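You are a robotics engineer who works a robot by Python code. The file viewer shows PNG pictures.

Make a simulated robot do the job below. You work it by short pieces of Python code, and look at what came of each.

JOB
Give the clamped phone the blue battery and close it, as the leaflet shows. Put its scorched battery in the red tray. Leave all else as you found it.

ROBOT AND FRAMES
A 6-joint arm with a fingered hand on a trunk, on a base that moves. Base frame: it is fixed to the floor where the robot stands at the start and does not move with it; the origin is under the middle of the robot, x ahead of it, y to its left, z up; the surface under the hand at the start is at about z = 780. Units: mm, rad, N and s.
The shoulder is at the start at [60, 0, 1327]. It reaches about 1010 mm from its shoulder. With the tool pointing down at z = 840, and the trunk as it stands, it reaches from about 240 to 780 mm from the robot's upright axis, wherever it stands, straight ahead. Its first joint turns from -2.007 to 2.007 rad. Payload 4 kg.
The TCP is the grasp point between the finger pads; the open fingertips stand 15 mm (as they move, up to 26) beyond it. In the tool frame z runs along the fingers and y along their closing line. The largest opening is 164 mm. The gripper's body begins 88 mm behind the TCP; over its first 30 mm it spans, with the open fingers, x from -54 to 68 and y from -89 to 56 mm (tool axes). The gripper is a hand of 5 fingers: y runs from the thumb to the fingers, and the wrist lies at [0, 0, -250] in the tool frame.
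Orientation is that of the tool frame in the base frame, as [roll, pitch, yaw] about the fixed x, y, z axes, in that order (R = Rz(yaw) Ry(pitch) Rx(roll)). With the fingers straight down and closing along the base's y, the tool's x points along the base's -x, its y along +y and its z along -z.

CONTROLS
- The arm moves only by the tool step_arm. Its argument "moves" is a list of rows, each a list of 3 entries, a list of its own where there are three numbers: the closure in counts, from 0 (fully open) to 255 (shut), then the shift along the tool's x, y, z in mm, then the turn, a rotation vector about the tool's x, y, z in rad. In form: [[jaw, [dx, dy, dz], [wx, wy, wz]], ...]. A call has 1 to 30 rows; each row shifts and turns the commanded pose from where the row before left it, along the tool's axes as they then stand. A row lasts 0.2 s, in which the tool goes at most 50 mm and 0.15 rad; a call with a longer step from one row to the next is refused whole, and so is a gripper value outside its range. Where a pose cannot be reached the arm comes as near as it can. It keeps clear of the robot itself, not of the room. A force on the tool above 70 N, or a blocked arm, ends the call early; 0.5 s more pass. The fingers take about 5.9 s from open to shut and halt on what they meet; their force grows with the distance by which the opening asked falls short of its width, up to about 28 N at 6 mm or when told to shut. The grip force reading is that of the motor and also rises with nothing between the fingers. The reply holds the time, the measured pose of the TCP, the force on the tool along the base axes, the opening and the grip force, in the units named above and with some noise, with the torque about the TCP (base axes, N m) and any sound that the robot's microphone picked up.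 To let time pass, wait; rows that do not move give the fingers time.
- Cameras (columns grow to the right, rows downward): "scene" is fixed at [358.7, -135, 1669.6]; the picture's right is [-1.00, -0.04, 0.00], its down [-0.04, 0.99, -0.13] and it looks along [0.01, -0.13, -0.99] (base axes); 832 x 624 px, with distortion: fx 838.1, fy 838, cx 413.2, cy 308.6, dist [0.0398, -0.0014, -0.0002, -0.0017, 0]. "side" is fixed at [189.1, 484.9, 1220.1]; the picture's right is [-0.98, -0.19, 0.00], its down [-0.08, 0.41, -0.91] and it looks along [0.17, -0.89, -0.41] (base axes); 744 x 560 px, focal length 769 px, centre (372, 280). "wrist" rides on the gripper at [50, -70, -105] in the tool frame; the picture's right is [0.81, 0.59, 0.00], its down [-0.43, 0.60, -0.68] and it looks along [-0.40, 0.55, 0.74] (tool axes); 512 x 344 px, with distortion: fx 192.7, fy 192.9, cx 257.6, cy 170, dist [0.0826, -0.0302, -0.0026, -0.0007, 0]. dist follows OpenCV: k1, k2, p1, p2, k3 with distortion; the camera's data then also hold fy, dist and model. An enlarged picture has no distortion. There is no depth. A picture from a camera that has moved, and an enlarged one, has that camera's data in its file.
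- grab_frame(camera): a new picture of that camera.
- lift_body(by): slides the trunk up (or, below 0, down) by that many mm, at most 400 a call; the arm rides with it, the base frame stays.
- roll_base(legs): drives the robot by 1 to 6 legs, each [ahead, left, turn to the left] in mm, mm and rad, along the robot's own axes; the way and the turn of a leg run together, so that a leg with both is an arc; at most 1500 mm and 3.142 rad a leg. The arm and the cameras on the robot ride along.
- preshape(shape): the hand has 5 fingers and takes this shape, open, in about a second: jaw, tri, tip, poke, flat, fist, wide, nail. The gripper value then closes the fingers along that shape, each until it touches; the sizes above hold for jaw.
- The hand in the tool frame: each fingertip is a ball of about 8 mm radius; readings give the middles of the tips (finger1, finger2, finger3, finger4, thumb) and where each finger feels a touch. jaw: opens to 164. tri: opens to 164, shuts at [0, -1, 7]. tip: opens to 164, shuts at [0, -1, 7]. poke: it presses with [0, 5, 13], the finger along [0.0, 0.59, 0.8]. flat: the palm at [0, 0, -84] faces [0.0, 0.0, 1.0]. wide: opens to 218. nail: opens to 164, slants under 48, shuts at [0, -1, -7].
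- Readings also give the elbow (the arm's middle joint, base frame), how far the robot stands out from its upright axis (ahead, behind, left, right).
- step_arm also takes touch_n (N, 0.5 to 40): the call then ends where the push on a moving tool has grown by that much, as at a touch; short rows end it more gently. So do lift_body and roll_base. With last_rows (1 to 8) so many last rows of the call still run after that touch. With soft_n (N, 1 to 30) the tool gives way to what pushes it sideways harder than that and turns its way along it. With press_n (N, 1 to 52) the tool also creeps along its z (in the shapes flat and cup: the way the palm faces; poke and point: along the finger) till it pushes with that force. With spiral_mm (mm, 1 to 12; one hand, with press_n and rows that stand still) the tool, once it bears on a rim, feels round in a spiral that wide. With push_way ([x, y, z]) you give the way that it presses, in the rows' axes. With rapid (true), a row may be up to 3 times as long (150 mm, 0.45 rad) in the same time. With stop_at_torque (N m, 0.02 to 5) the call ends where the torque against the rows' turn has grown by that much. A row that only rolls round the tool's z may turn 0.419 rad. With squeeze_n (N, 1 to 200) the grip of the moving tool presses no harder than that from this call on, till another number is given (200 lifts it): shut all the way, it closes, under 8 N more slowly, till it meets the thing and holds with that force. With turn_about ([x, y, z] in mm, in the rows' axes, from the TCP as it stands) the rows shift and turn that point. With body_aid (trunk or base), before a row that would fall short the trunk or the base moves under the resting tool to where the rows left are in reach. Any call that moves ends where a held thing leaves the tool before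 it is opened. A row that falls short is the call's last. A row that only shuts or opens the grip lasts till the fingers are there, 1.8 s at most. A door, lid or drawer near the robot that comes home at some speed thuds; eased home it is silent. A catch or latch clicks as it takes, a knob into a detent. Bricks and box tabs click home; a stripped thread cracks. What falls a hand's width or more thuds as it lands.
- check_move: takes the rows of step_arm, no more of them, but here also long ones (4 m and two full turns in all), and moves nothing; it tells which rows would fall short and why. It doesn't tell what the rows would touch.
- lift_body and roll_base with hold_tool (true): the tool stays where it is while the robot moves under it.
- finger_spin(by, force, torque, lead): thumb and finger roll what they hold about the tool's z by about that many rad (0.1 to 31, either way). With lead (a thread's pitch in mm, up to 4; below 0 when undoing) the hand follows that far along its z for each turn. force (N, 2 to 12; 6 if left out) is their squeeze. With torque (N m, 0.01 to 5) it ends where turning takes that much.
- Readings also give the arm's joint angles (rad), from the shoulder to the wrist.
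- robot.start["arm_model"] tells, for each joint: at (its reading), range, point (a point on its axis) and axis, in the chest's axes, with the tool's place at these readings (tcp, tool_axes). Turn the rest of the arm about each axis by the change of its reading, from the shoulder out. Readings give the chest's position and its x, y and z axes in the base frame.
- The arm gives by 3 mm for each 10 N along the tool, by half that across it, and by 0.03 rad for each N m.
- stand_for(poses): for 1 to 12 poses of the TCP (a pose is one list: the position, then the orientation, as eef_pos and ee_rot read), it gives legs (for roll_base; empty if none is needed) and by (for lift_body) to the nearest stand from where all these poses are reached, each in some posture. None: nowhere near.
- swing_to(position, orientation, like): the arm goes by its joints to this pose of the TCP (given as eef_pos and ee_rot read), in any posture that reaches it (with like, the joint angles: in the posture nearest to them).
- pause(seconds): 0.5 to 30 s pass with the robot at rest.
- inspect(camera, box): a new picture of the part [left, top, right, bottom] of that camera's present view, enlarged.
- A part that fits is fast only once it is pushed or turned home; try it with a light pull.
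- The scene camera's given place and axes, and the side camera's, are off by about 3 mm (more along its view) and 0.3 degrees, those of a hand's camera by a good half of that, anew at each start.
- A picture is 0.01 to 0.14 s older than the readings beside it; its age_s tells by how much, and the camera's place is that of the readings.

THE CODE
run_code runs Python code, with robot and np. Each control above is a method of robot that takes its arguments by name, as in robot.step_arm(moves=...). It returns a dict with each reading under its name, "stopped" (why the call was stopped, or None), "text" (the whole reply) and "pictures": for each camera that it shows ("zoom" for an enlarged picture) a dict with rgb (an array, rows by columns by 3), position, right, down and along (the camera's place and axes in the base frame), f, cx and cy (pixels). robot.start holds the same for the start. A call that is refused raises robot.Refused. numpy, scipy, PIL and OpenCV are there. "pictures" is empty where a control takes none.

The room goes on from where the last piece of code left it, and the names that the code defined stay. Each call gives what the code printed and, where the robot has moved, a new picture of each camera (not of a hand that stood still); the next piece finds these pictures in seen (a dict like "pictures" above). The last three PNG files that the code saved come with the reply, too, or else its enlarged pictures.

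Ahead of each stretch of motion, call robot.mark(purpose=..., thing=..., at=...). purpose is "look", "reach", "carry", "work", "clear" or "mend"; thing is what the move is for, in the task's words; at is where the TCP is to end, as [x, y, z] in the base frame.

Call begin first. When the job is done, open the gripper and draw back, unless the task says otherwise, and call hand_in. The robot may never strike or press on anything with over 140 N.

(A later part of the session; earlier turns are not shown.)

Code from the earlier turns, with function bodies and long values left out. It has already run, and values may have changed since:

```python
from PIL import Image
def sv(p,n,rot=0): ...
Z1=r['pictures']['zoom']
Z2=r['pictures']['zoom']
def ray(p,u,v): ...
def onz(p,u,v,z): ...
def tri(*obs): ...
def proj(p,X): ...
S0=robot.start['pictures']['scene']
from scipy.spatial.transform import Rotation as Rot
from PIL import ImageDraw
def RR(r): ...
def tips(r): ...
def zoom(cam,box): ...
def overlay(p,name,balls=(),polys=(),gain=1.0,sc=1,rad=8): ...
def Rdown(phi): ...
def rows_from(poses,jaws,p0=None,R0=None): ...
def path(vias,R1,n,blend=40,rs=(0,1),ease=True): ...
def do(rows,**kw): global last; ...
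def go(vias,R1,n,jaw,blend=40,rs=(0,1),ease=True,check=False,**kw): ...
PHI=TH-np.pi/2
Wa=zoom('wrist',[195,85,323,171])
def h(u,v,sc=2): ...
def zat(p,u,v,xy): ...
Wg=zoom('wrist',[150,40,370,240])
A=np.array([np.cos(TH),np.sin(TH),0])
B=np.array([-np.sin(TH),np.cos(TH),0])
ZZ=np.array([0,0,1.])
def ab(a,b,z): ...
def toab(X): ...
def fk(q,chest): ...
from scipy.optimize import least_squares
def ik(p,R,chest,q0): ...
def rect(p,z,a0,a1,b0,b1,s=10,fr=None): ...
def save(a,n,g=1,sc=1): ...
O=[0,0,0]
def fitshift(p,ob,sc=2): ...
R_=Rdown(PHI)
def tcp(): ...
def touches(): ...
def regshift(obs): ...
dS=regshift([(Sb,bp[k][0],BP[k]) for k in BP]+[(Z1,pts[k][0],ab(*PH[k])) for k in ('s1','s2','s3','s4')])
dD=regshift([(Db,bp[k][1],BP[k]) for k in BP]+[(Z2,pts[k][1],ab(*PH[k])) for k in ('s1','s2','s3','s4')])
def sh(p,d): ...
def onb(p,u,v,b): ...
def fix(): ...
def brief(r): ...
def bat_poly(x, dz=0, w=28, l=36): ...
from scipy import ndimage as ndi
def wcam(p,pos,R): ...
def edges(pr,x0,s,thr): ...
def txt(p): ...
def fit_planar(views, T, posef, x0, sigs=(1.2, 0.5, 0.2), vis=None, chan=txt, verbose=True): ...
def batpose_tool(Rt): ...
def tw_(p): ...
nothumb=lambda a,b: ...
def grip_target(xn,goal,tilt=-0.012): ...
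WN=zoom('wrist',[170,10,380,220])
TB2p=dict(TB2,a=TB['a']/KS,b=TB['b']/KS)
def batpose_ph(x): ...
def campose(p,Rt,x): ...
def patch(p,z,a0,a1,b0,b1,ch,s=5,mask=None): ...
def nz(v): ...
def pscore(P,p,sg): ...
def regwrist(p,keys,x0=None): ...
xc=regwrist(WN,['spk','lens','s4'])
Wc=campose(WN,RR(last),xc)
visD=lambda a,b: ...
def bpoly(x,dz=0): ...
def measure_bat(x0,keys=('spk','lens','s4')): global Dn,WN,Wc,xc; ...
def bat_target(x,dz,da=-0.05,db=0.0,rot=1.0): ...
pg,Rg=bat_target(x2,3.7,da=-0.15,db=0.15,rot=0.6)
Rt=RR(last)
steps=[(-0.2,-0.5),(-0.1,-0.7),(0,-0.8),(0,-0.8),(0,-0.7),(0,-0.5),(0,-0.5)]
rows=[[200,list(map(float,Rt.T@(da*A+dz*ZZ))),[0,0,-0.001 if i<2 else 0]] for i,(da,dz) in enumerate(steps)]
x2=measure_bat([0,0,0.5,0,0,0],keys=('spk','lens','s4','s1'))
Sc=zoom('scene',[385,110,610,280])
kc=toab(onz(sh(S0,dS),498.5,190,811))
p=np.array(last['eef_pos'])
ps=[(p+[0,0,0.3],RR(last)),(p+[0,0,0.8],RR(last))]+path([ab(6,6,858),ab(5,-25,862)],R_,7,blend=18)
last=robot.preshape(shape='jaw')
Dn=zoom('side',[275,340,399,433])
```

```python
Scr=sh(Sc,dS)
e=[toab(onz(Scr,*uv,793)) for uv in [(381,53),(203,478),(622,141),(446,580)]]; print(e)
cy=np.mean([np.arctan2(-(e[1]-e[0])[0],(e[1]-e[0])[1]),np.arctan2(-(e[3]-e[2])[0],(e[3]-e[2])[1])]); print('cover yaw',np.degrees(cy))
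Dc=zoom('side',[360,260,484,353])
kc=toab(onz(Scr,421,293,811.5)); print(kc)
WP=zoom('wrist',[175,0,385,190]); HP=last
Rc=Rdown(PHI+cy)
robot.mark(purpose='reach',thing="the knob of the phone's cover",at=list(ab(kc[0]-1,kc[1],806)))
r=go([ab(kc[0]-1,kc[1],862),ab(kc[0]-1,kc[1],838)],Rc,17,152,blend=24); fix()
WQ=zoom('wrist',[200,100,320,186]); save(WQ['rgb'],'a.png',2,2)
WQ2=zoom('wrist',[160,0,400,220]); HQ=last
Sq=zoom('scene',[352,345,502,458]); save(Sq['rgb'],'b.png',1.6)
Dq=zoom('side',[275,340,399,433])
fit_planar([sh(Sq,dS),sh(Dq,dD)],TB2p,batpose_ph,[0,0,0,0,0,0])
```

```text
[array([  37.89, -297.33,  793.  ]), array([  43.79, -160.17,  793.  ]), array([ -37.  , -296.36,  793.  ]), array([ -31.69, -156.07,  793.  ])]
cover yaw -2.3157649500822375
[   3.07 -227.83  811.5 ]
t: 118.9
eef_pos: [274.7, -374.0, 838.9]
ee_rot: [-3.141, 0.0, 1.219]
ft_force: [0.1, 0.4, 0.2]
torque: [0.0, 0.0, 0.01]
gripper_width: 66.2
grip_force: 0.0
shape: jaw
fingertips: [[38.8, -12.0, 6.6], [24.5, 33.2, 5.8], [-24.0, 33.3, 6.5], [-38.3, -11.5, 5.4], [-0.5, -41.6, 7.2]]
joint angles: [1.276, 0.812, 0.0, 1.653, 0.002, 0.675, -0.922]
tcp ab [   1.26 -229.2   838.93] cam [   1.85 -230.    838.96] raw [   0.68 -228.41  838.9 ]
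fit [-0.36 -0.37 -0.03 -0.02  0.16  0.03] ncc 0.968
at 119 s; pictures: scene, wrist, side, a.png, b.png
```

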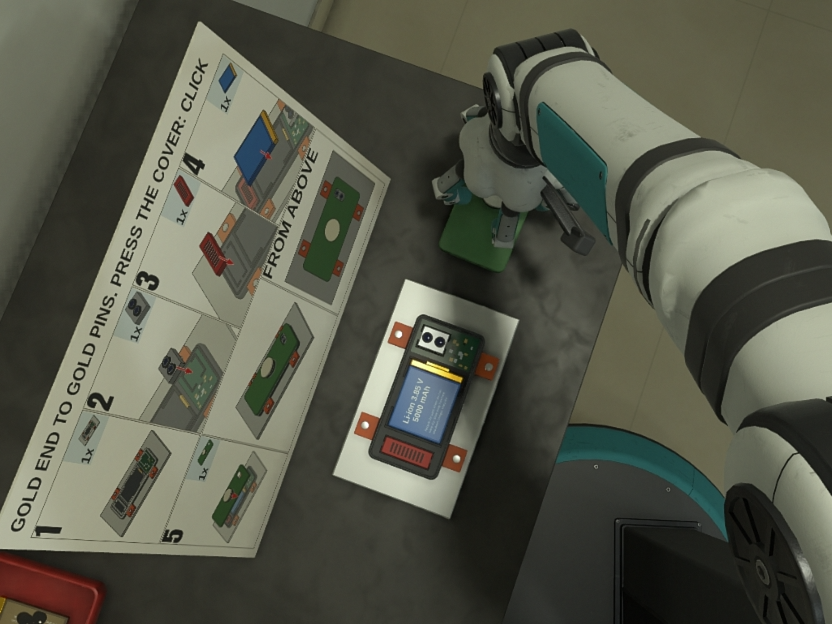

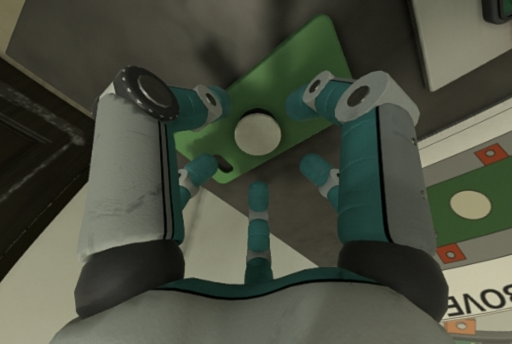

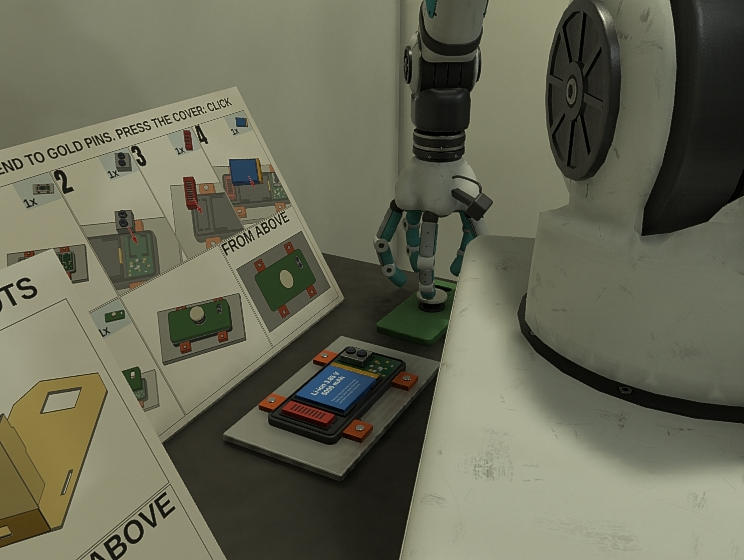

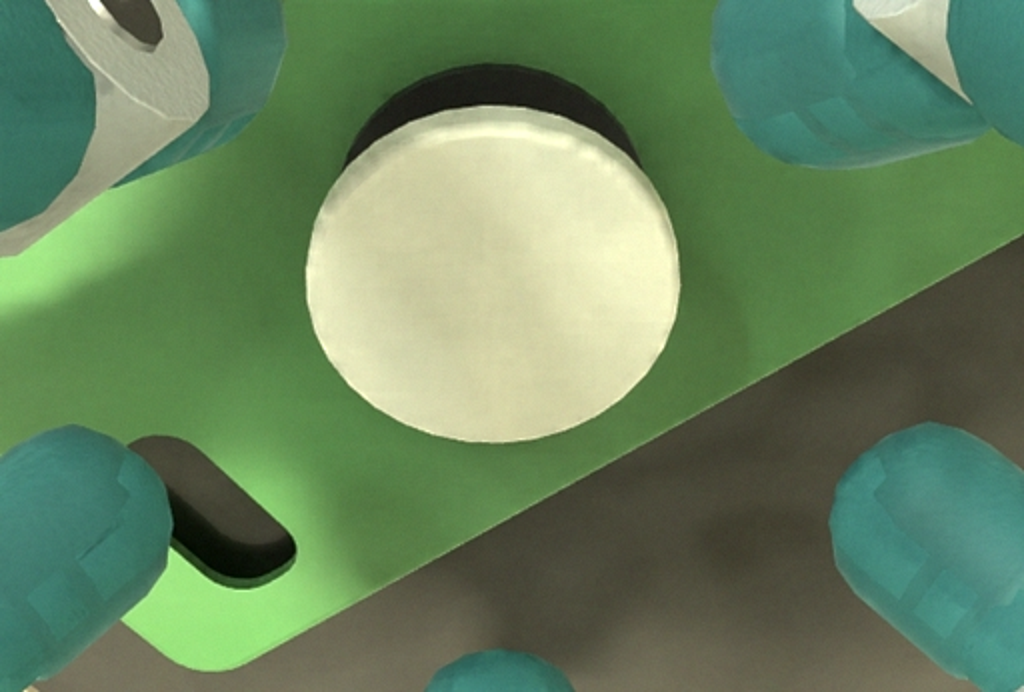

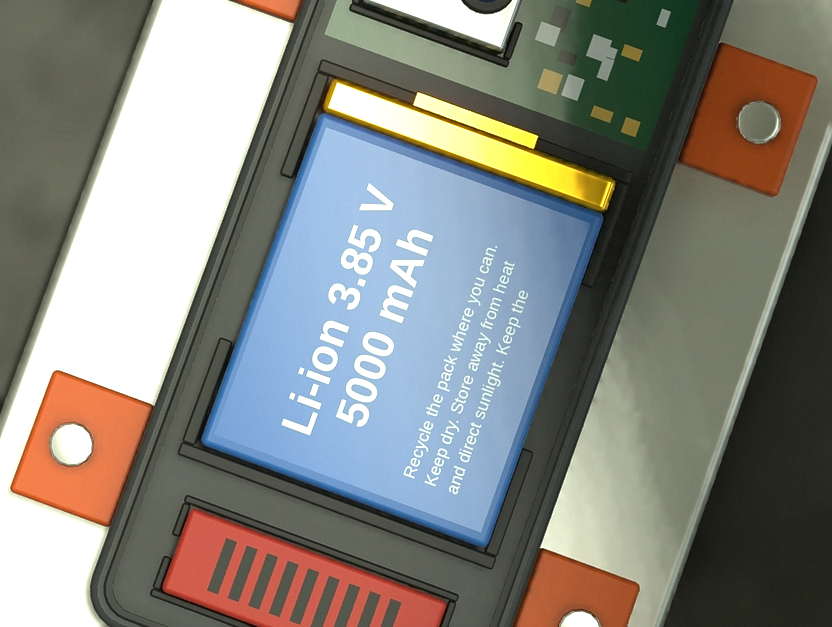

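```python
def knob_tool(p,u,v,wpx):
    q=tw_(p); o,d=ray(q,*h(u,v)); depth=37.8*p['f']/(wpx/2); return o+d*depth/(d@q['along'])
print('now',knob_tool(WQ,493,279,374),'held',knob_tool(Wg,507,411,196),'first hover',knob_tool(Wa,506.5,324,347))
def cover_pts(m):
    Wd,L,Rc_,H,bv=m; out=[]
    for sa,sb,t0 in ((1,1,0),(-1,1,90),(-1,-1,180),(1,-1,270)):
        for t in np.radians(np.linspace(t0,t0+90,7)):
            for inset,z in [(0,0)]+[(bv*(1-np.cos(u)),H-bv+bv*np.sin(u)) for u in np.linspace(0,np.pi/2,5)]:
                out.append([sa*(Wd-Rc_)+(Rc_-inset)*np.cos(t),sb*(L-Rc_)+(Rc_-inset)*np.sin(t),z])
    return np.array(out)
def covpose(x):
    Q=Rot.from_rotvec(np.radians(x[3])*ZZ+np.radians(x[4])*A+np.radians(x[5])*B).as_matrix()@np.array([A,B,ZZ]).T
    return ab(x[0],x[1],802.6+x[2]),Q
from scipy.spatial import ConvexHull
def hull(p,x,m):
    o,Q=covpose(x); uv=proj(p,o+cover_pts(m)@Q.T); H=ConvexHull(uv); return uv[H.vertices],H.equations
def green(p):
    a=ndi.gaussian_filter(p['rgb'].astype(float),(.7,.7,0)); return np.minimum(a[...,1]-a[...,0],a[...,1]-a[...,2])/(a[...,1]+6),a
def cov_edges(p,x,m,rng=3.0):
    V,_=hull(p,x,m); g,a=green(p); o,_=covpose(x); ppm=p['f']/((o-p['position'])@p['along']); out=[]
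    ts=np.arange(-rng*ppm-4,rng*ppm+4,.25)
    gd=a[...,1]-0.5*(a[...,0]+a[...,2])
    for P,Q in zip(V,np.roll(V,-1,0)):
        l=np.linalg.norm(Q-P); d=(Q-P)/l; n=np.array([d[1],-d[0]])
        for s in np.arange(min(2,l/2),l,5):
            c=P+d*s; q=c+ts[:,None]*n
            if q.min()<2 or q[:,0].max()>g.shape[1]-3 or q[:,1].max()>g.shape[0]-3: continue
            v=ndi.map_coordinates(g,[q[:,1],q[:,0]],order=1)
            if v[:12].min()<0.2 or v[-12:].max()>0.17: continue
            i=np.argmax(v<0.18)
            if i<12 or i>len(v)-13: continue
            col=np.array([ndi.map_coordinates(a[...,k],[q[i-12:i+13,1],q[i-12:i+13,0]],order=1) for k in range(3)]).T
            ci,co=col[0],col[-1]
            if co[2]>1.25*co[0]: continue
            w=(col-ci)@(co-ci)/((co-ci)@(co-ci)); j=np.argmax(w>.5); t=ts[i-12+j]-.25*(w[j]-.5)/(w[j]-w[j-1]+1e-9)
            out.append(c+t*n)
    return np.array(out).reshape(-1,2),ppm
def cov_res(p,E,ppm,x,m):
    _,eq=hull(p,x,m); return (E@eq[:,:2].T+eq[:,2]).max(axis=1)/ppm
def drawcov(p,x,m,E,name,g=2,sc=2):
    im=Image.fromarray(np.clip(p['rgb']*float(g),0,255).astype(np.uint8)); im=im.resize((im.width*sc,im.height*sc),Image.BICUBIC); d=ImageDraw.Draw(im)
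    V=(hull(p,x,m)[0]+.5)*sc-.5; d.line([tuple(v) for v in V]+[tuple(V[0])],fill=(255,255,0))
    for u,v in (E+.5)*sc-.5: d.ellipse([u-1,v-1,u+1,v+1],fill=(255,0,0))
    im.save(name)
m=np.array([37.9,78.5,7,11,2.]); x=np.zeros(6)
views=[sh(Z1,dS),sh(Z2,dD)]
for it in range(3):
    Es=[cov_edges(p,x,m,2.5 if it==0 else 1) for p in views]
    f=lambda y: np.r_[np.concatenate([cov_res(p,E,ppm,np.r_[y[:4],0,0],y[4:]) for p,(E,ppm) in zip(views,Es)]),0.3*(y[8]-2)]
    s=least_squares(f,np.r_[x[:4],m],loss='cauchy',f_scale=.15,diff_step=None); x=np.r_[s.x[:4],0,0]; m=s.x[4:]; print(x,m,np.median(abs(s.fun)),[len(E[0]) for E in Es])
XSEAT,CM=x.copy(),m.copy()
drawcov(views[0],x,m,Es[0][0],'a.png',1.5); drawcov(views[1],x,m,Es[1][0],'b.png',2.4)
```

```text
now [-0.25  0.31 32.12] held [ 1.28 -0.78 -2.17] first hover [ 0.15  0.76 47.11]
[0.39 0.03 1.03 0.04 0.   0.  ] [38.03 78.96  8.4   9.53  2.87] 0.04604995883709987 [216, 195]
[0.39 0.03 1.03 0.04 0.   0.  ] [38.03 78.96  8.4   9.58  2.93] 0.046346386626070775 [211, 195]
[0.39 0.03 1.03 0.04 0.   0.  ] [38.03 78.96  8.4   9.58  2.93] 0.04582434067600871 [211, 195]
at 119 s; pictures: a.png, b.png
```

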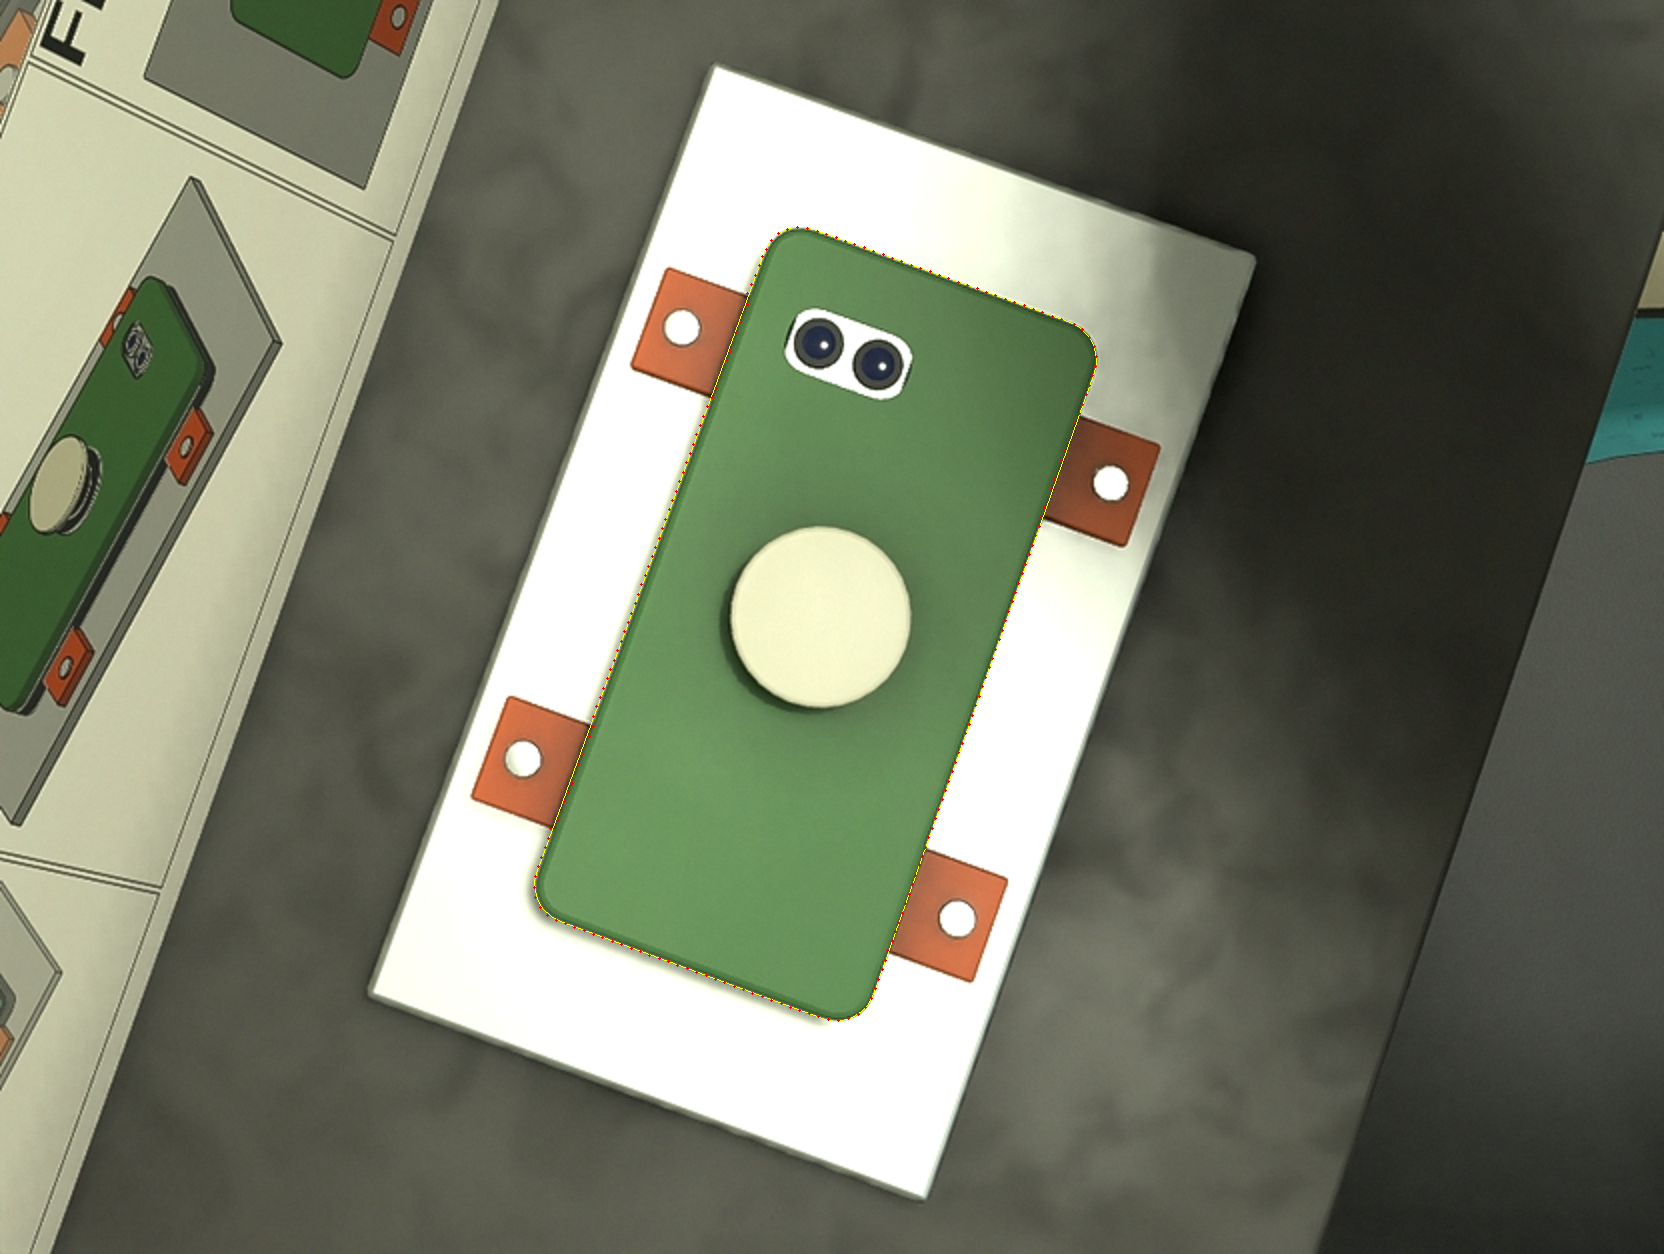

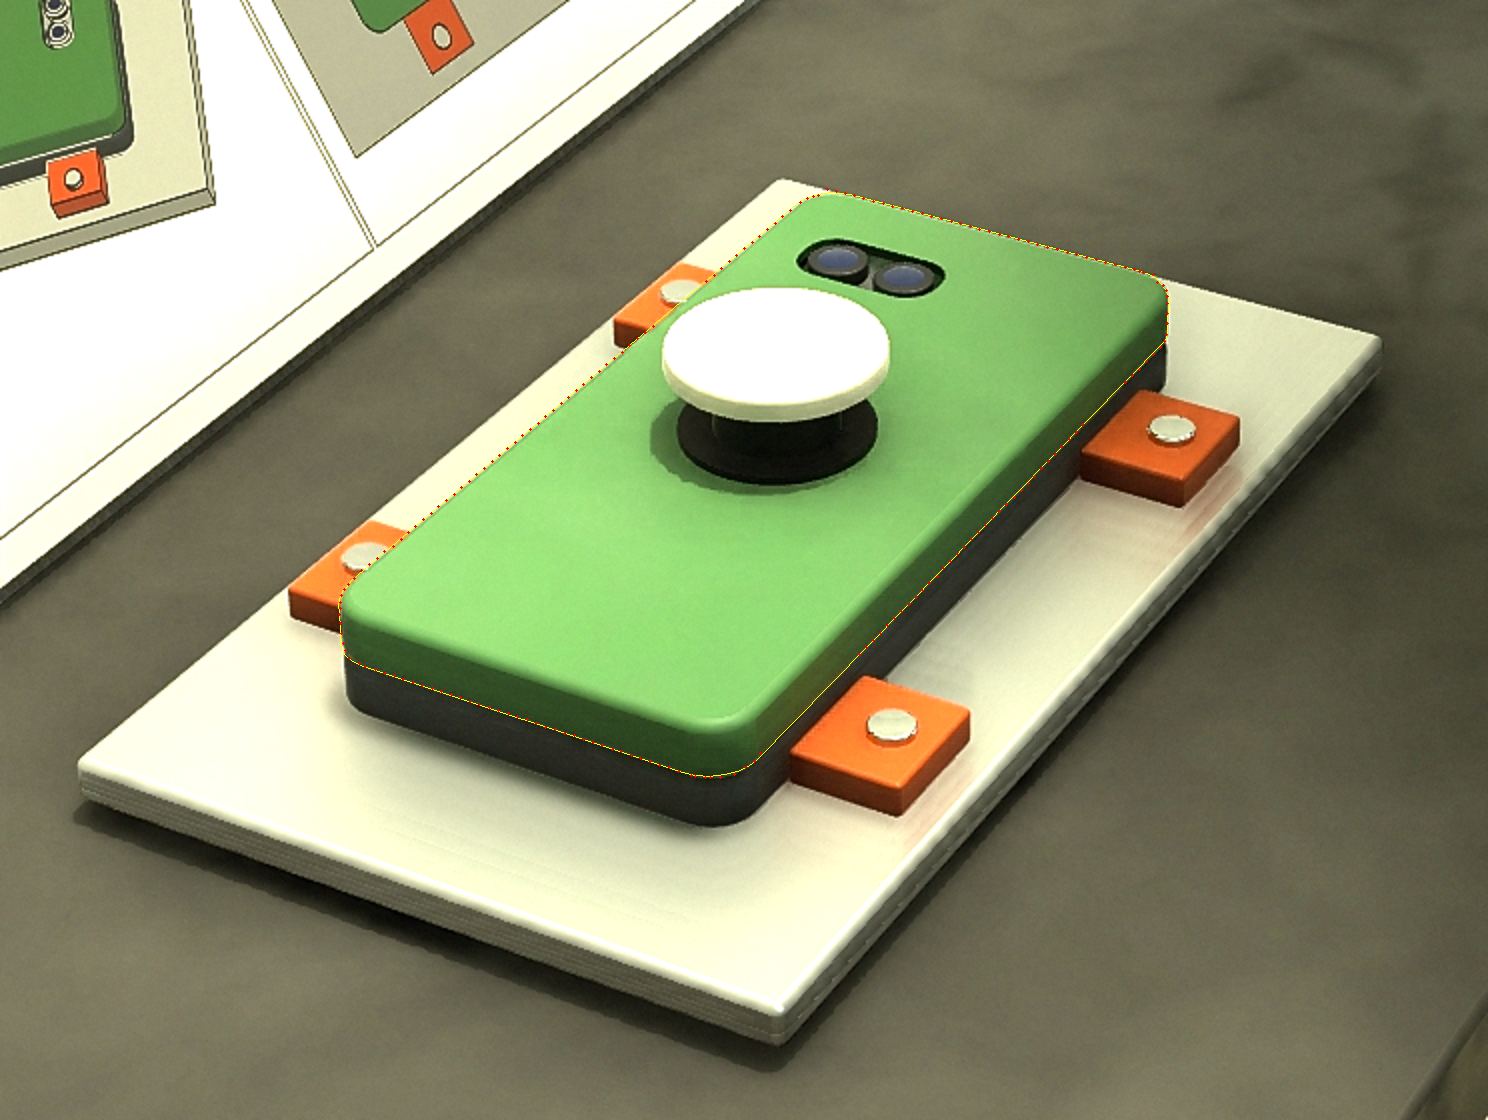

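```python
p=np.array(last['eef_pos'])+RR(last)@[-0.25,0.3,30.3]
r=go([p],None,5,166,touch_n=4); fix()
if not r['stopped']:
    r=do([[255,O,O]],squeeze_n=20); fix()
Wg2=zoom('wrist',[160,0,400,220]); save(Wg2['rgb'],'a.png',2,2)
Sg=zoom('scene',[400,150,560,290]); save(Sg['rgb'],'b.png',2)
Dg2=zoom('side',[350,260,474,353]); save(Dg2['rgb'],'c.png',2.4)
```

```text
t: 120.7
eef_pos: [276.1, -374.9, 809.4]
ee_rot: [-3.141, -0.002, 1.219]
ft_force: [0.5, -0.8, -0.5]
torque: [-0.05, -0.02, 0.01]
gripper_width: 56.8
grip_force: 0.1
shape: jaw
fingertips: [[34.8, -11.3, 7.2], [20.9, 28.5, 6.4], [-21.1, 29.2, 6.0], [-35.4, -11.0, 6.3], [0.0, -36.9, 6.8]]
joint angles: [1.274, 0.874, 0.0, 1.635, 0.002, 0.632, -0.922]
tcp ab [   2.28 -228.83  808.83] cam [   2.28 -228.82  808.26] raw [   2.28 -228.84  809.4 ]
t: 122.4
eef_pos: [276.2, -374.9, 809.5]
ee_rot: [-3.141, 0.0, 1.219]
ft_force: [0.3, -0.5, -0.6]
mean force: [0.02, 0.05, -0.03]
torque: [0.0, 0.0, 0.01]
gripper_width: 30.2
grip_force: 19.8
shape: jaw
fingertips: [[18.8, -6.5, 4.3], [12.7, 18.7, 4.5], [-12.7, 19.3, 5.6], [-19.9, -4.9, 6.5], [0.2, -20.0, 4.8]]
touch: [[17.0, -4.8, 6.0], [11.6, 15.9, 3.1], [-10.8, 18.0, 7.2], [-18.4, -5.9, 5.0], [0.3, -17.7, 4.1]]
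joint angles: [1.274, 0.873, 0.0, 1.635, 0.002, 0.632, -0.922]
tcp ab [   2.37 -228.9   808.93] cam [   2.36 -228.99  808.36] raw [   2.38 -228.81  809.5 ]
at 122 s; pictures: scene, wrist, side, a.png, b.png, c.png
```

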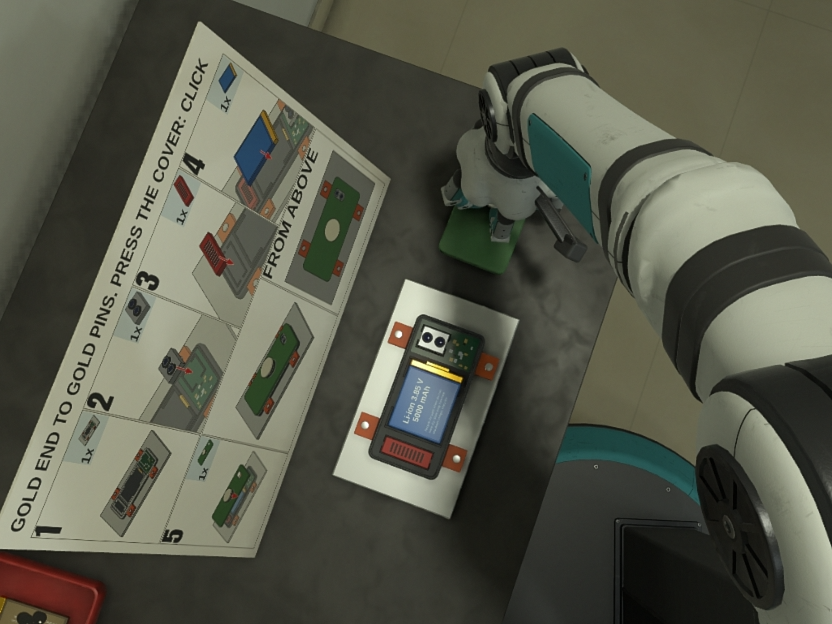

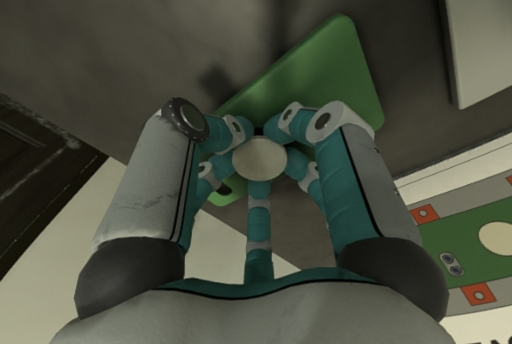

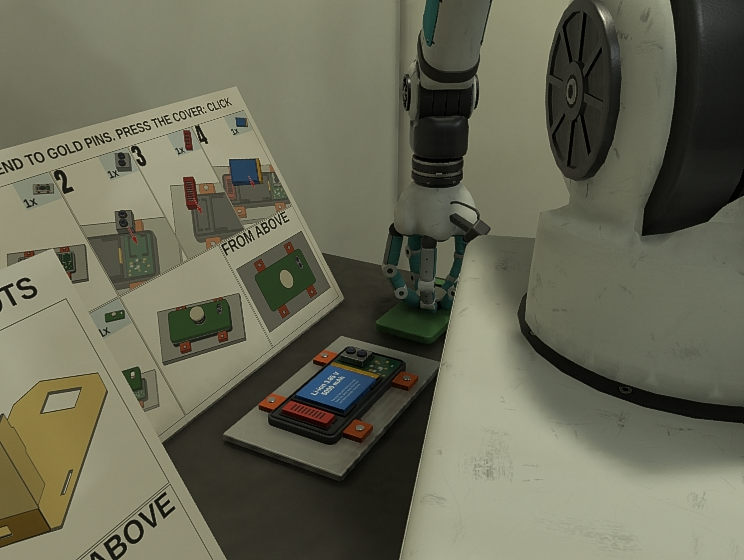

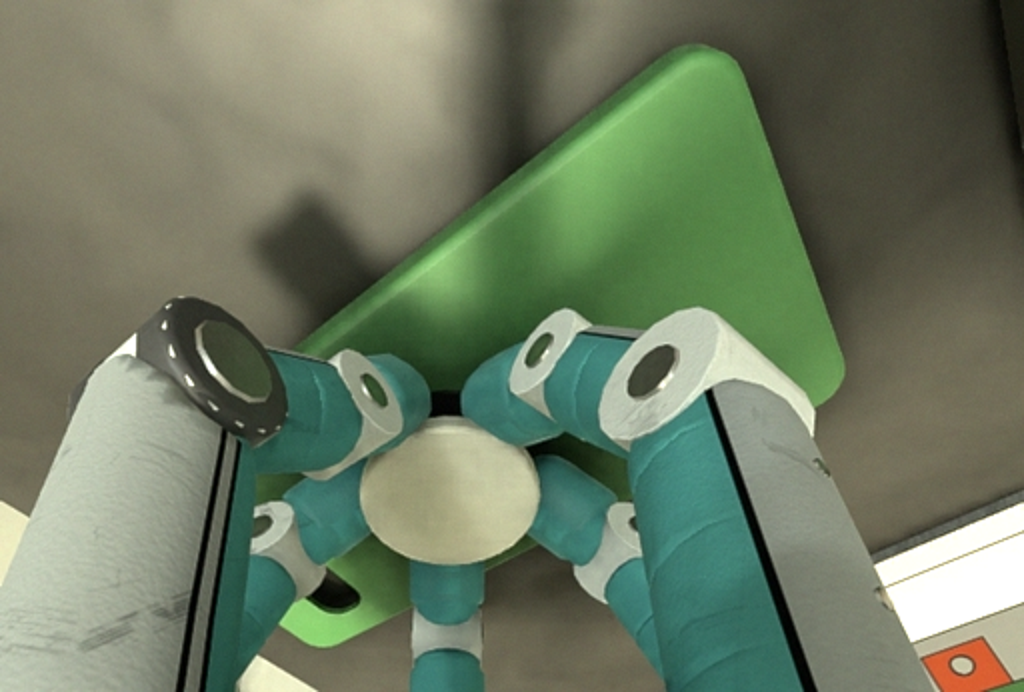

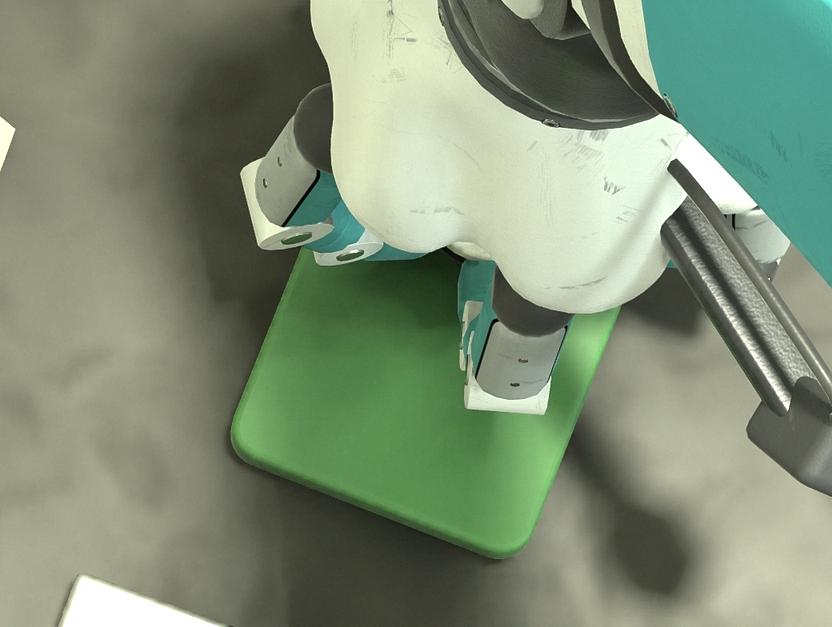

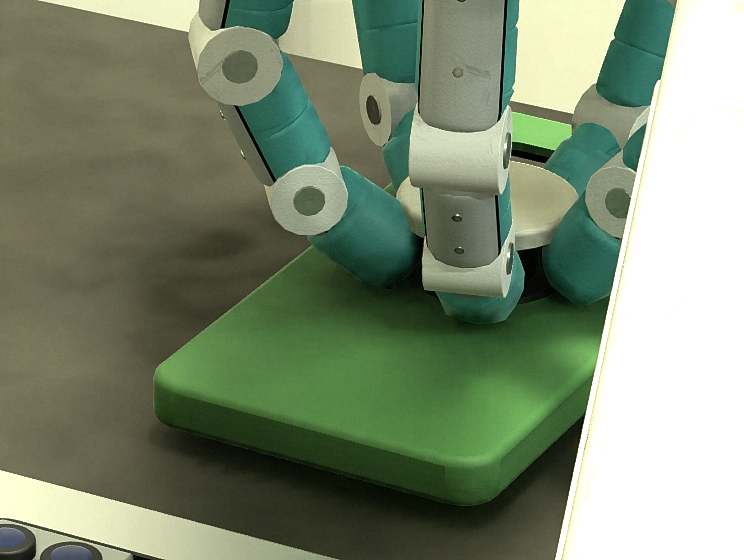

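```python
robot.mark(purpose='carry',thing="the phone's cover",at=list(ab(0,0,824)))
p=np.array(last['eef_pos'])
r=go([p+[0,0,50],ab(0,-1,860),ab(0,-1,839)],R_,16,255,blend=[24,18],rs=(.1,.8)); fix()
def measure_cov(x0,keys=('s3','s4'),rng0=5):
    global WN,Dn,Sn,xc,Wc
    WN=zoom('wrist',[170,0,400,215]); Dn=zoom('side',[255,320,425,448]); Sn=zoom('scene',[340,300,510,490])
    views=[sh(Dn,dD),sh(Sn,dS)]
    x=np.array(x0,float)
    for it in range(4):
        Es=[cov_edges(p,x,CM,(rng0,2.5,1.2,.8)[it]) for p in views]
        f=lambda y: np.concatenate([cov_res(p,E,ppm,y,CM) for p,(E,ppm) in zip(views,Es) if len(E)])
        s=least_squares(f,x,loss='cauchy',f_scale=(1,.4,.15,.12)[it]); x=s.x
    print('cover offset',x-XSEAT,'res',np.median(abs(s.fun)).round(3),[len(E[0]) for E in Es],'sd',np.sqrt(np.diag(np.linalg.inv(s.jac.T@s.jac)))*0.3)
    drawcov(views[0],x,CM,Es[0][0],'a.png',2.4); drawcov(views[1],x,CM,Es[1][0],'b.png',2,1); save(WN['rgb'],'c.png',2,2)
    return x
xv=measure_cov([0.4,0,15,0,0,0])
```

```text
t: 125.9
eef_pos: [344.4, -157.0, 838.1]
ee_rot: [-3.137, 0.001, 1.26]
ft_force: [-0.2, 0.4, -0.7]
torque: [0.04, 0.04, 0.01]
gripper_width: 30.2
grip_force: 20.6
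shape: jaw
fingertips: [[18.8, -6.5, 4.3], [12.7, 18.7, 4.5], [-14.1, 18.4, 5.9], [-20.3, -6.9, 6.4], [0.2, -20.0, 4.8]]
touch: [[17.0, -5.0, 3.8], [11.7, 15.7, 3.7], [-10.9, 18.0, 6.8], [-17.6, -5.5, 3.8], [0.5, -17.2, 6.2]]
joint angles: [0.944, 0.538, 0.0, 2.222, -0.007, 0.384, -0.625]
tcp ab [  0.82  -1.12 838.27] cam [  0.54  -1.75 838.43] raw [  1.1   -0.49 838.1 ]
cover offset [ 1.83  1.1  12.32  0.38  0.7   0.22] res 0.101 [186, 165] sd [0.05 0.06 0.07 0.05 0.04 0.12]
at 126 s; pictures: scene, wrist, side, a.png, b.png, c.png
```

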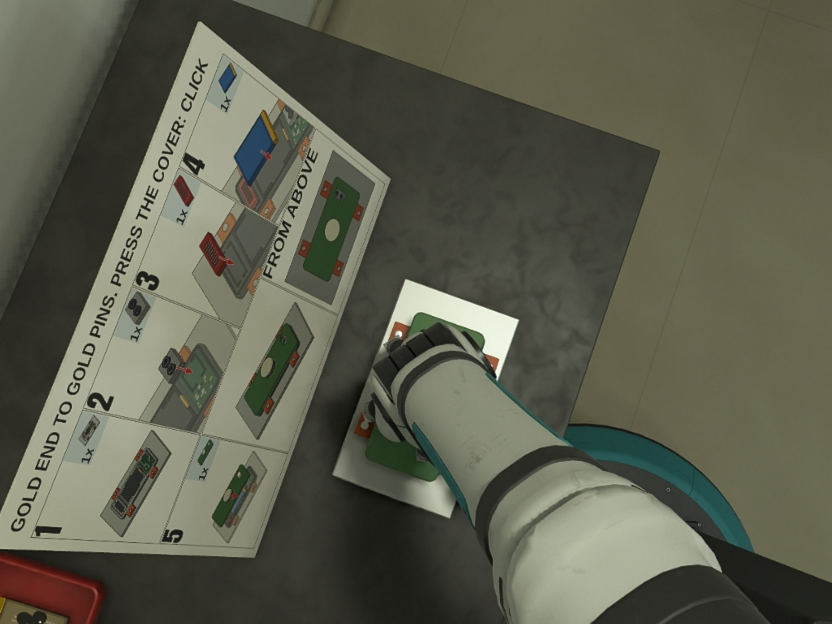

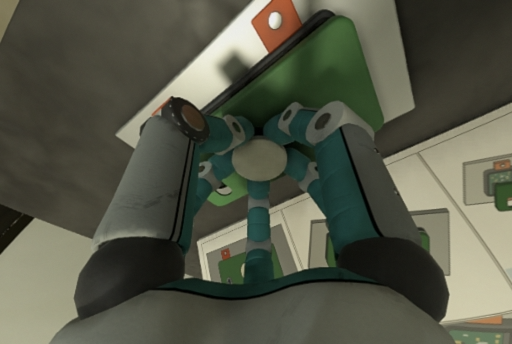

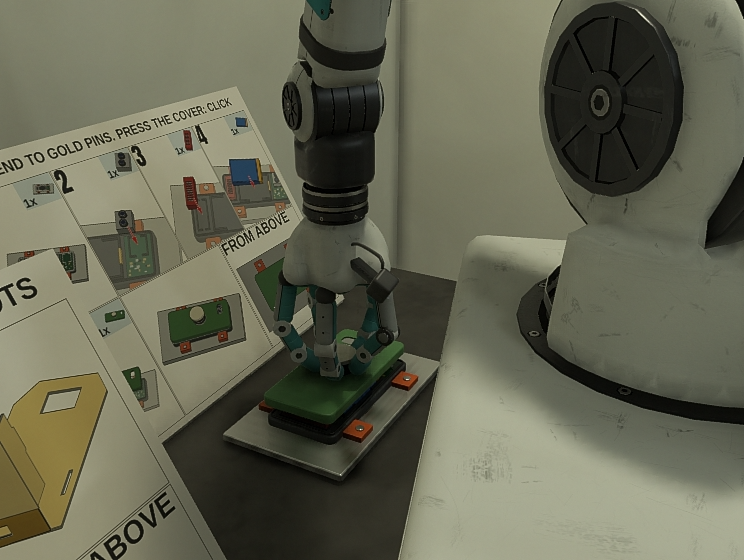

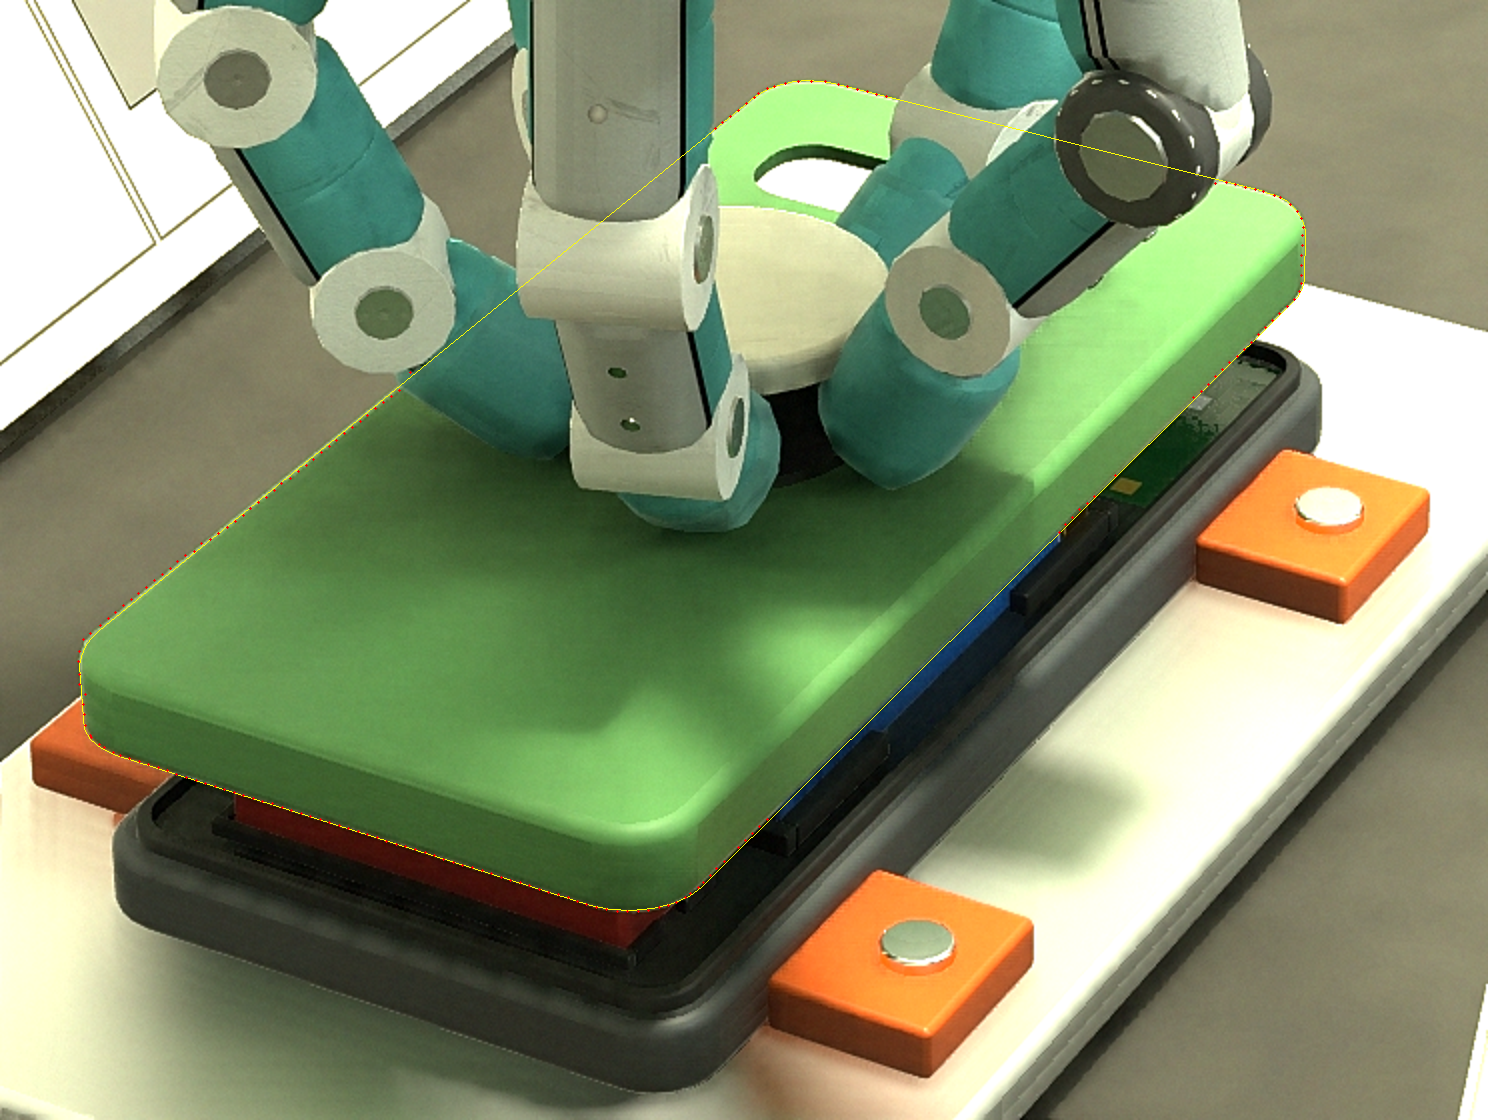

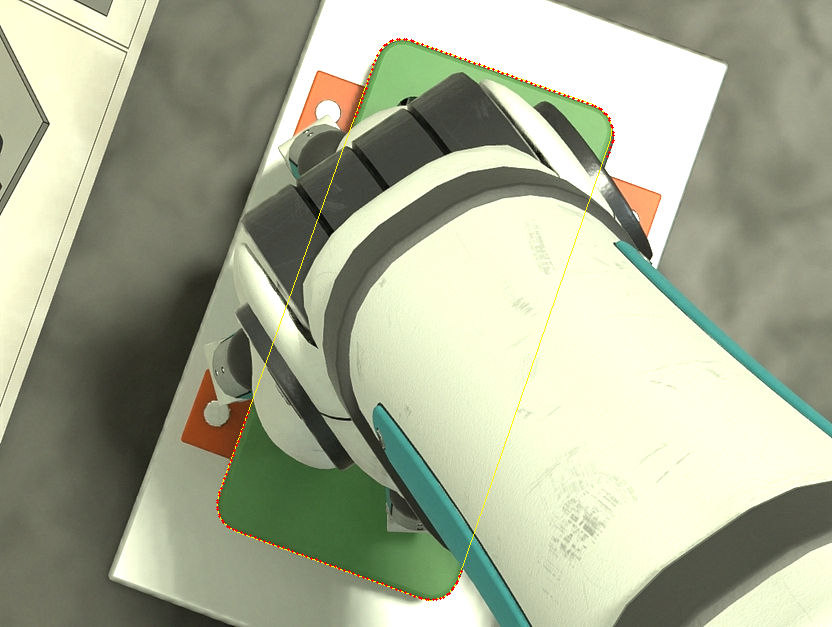

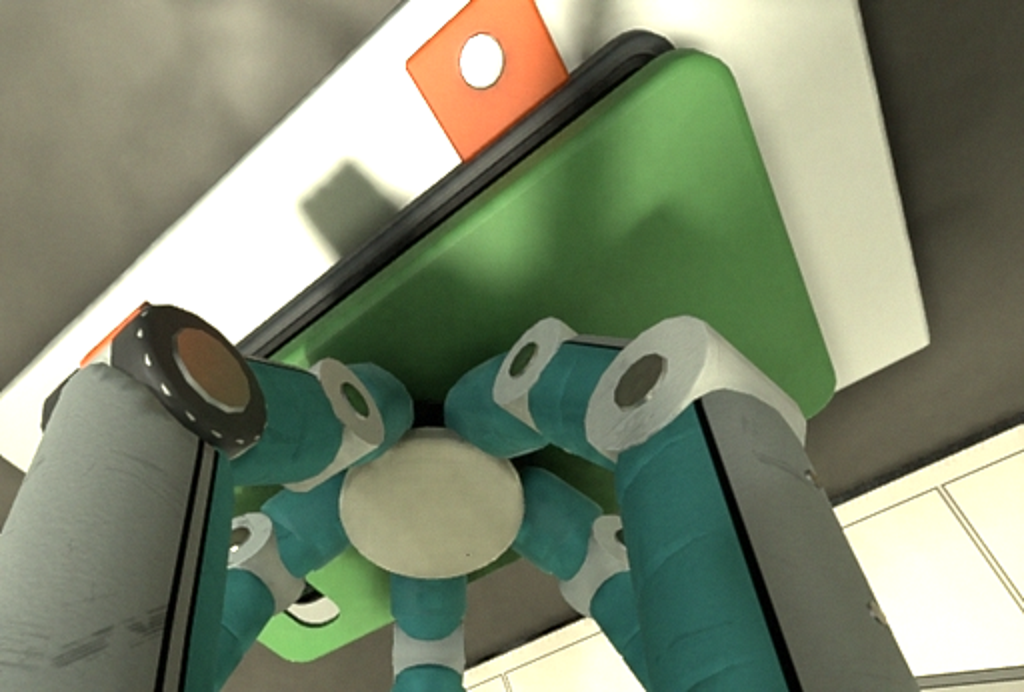

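```python
def cov_target(x,dz,da=-0.1,db=0,rot=1.0):
    o,Q=covpose(x); o1,Q1=covpose(XSEAT+[da,db,dz,0,0,0]); D=Rot.from_rotvec(Rot.from_matrix(Q1@Q.T).as_rotvec()*rot).as_matrix()
    t=np.array(last['eef_pos']); return o1+D@(t-o),D@RR(last)
pg,Rg=cov_target(xv,4.2,rot=0.85)
r=go([pg],Rg,5,255); fix()
xv=measure_cov(XSEAT+[0,0,4.2,0,0,0],rng0=2.5)
```

```text
t: 127.0
eef_pos: [341.2, -156.5, 830.5]
ee_rot: [-3.139, 0.01, 1.261]
ft_force: [-0.5, -0.1, -0.2]
torque: [-0.01, 0.01, -0.04]
gripper_width: 30.2
grip_force: 20.8
shape: jaw
fingertips: [[18.8, -6.5, 4.3], [12.7, 18.7, 4.5], [-14.1, 18.4, 5.9], [-20.3, -6.9, 6.4], [0.2, -20.0, 4.8]]
touch: [[17.1, -4.9, 3.4], [12.4, 15.9, 2.4], [-10.0, 18.2, 6.9], [-17.9, -5.3, 4.5], [1.0, -18.1, 6.6]]
joint angles: [0.946, 0.555, 0.0, 2.227, -0.021, 0.354, -0.614]
tcp ab [ -1.8   -1.33 830.56] cam [ -1.5   -1.67 830.63] raw [ -2.1   -0.99 830.5 ]
cover offset [-0.72  0.36  4.81  0.34  0.27  0.04] res 0.06 [224, 164] sd [0.05 0.06 0.06 0.05 0.04 0.08]
at 127 s; pictures: scene, wrist, side, a.png, b.png, c.png
```

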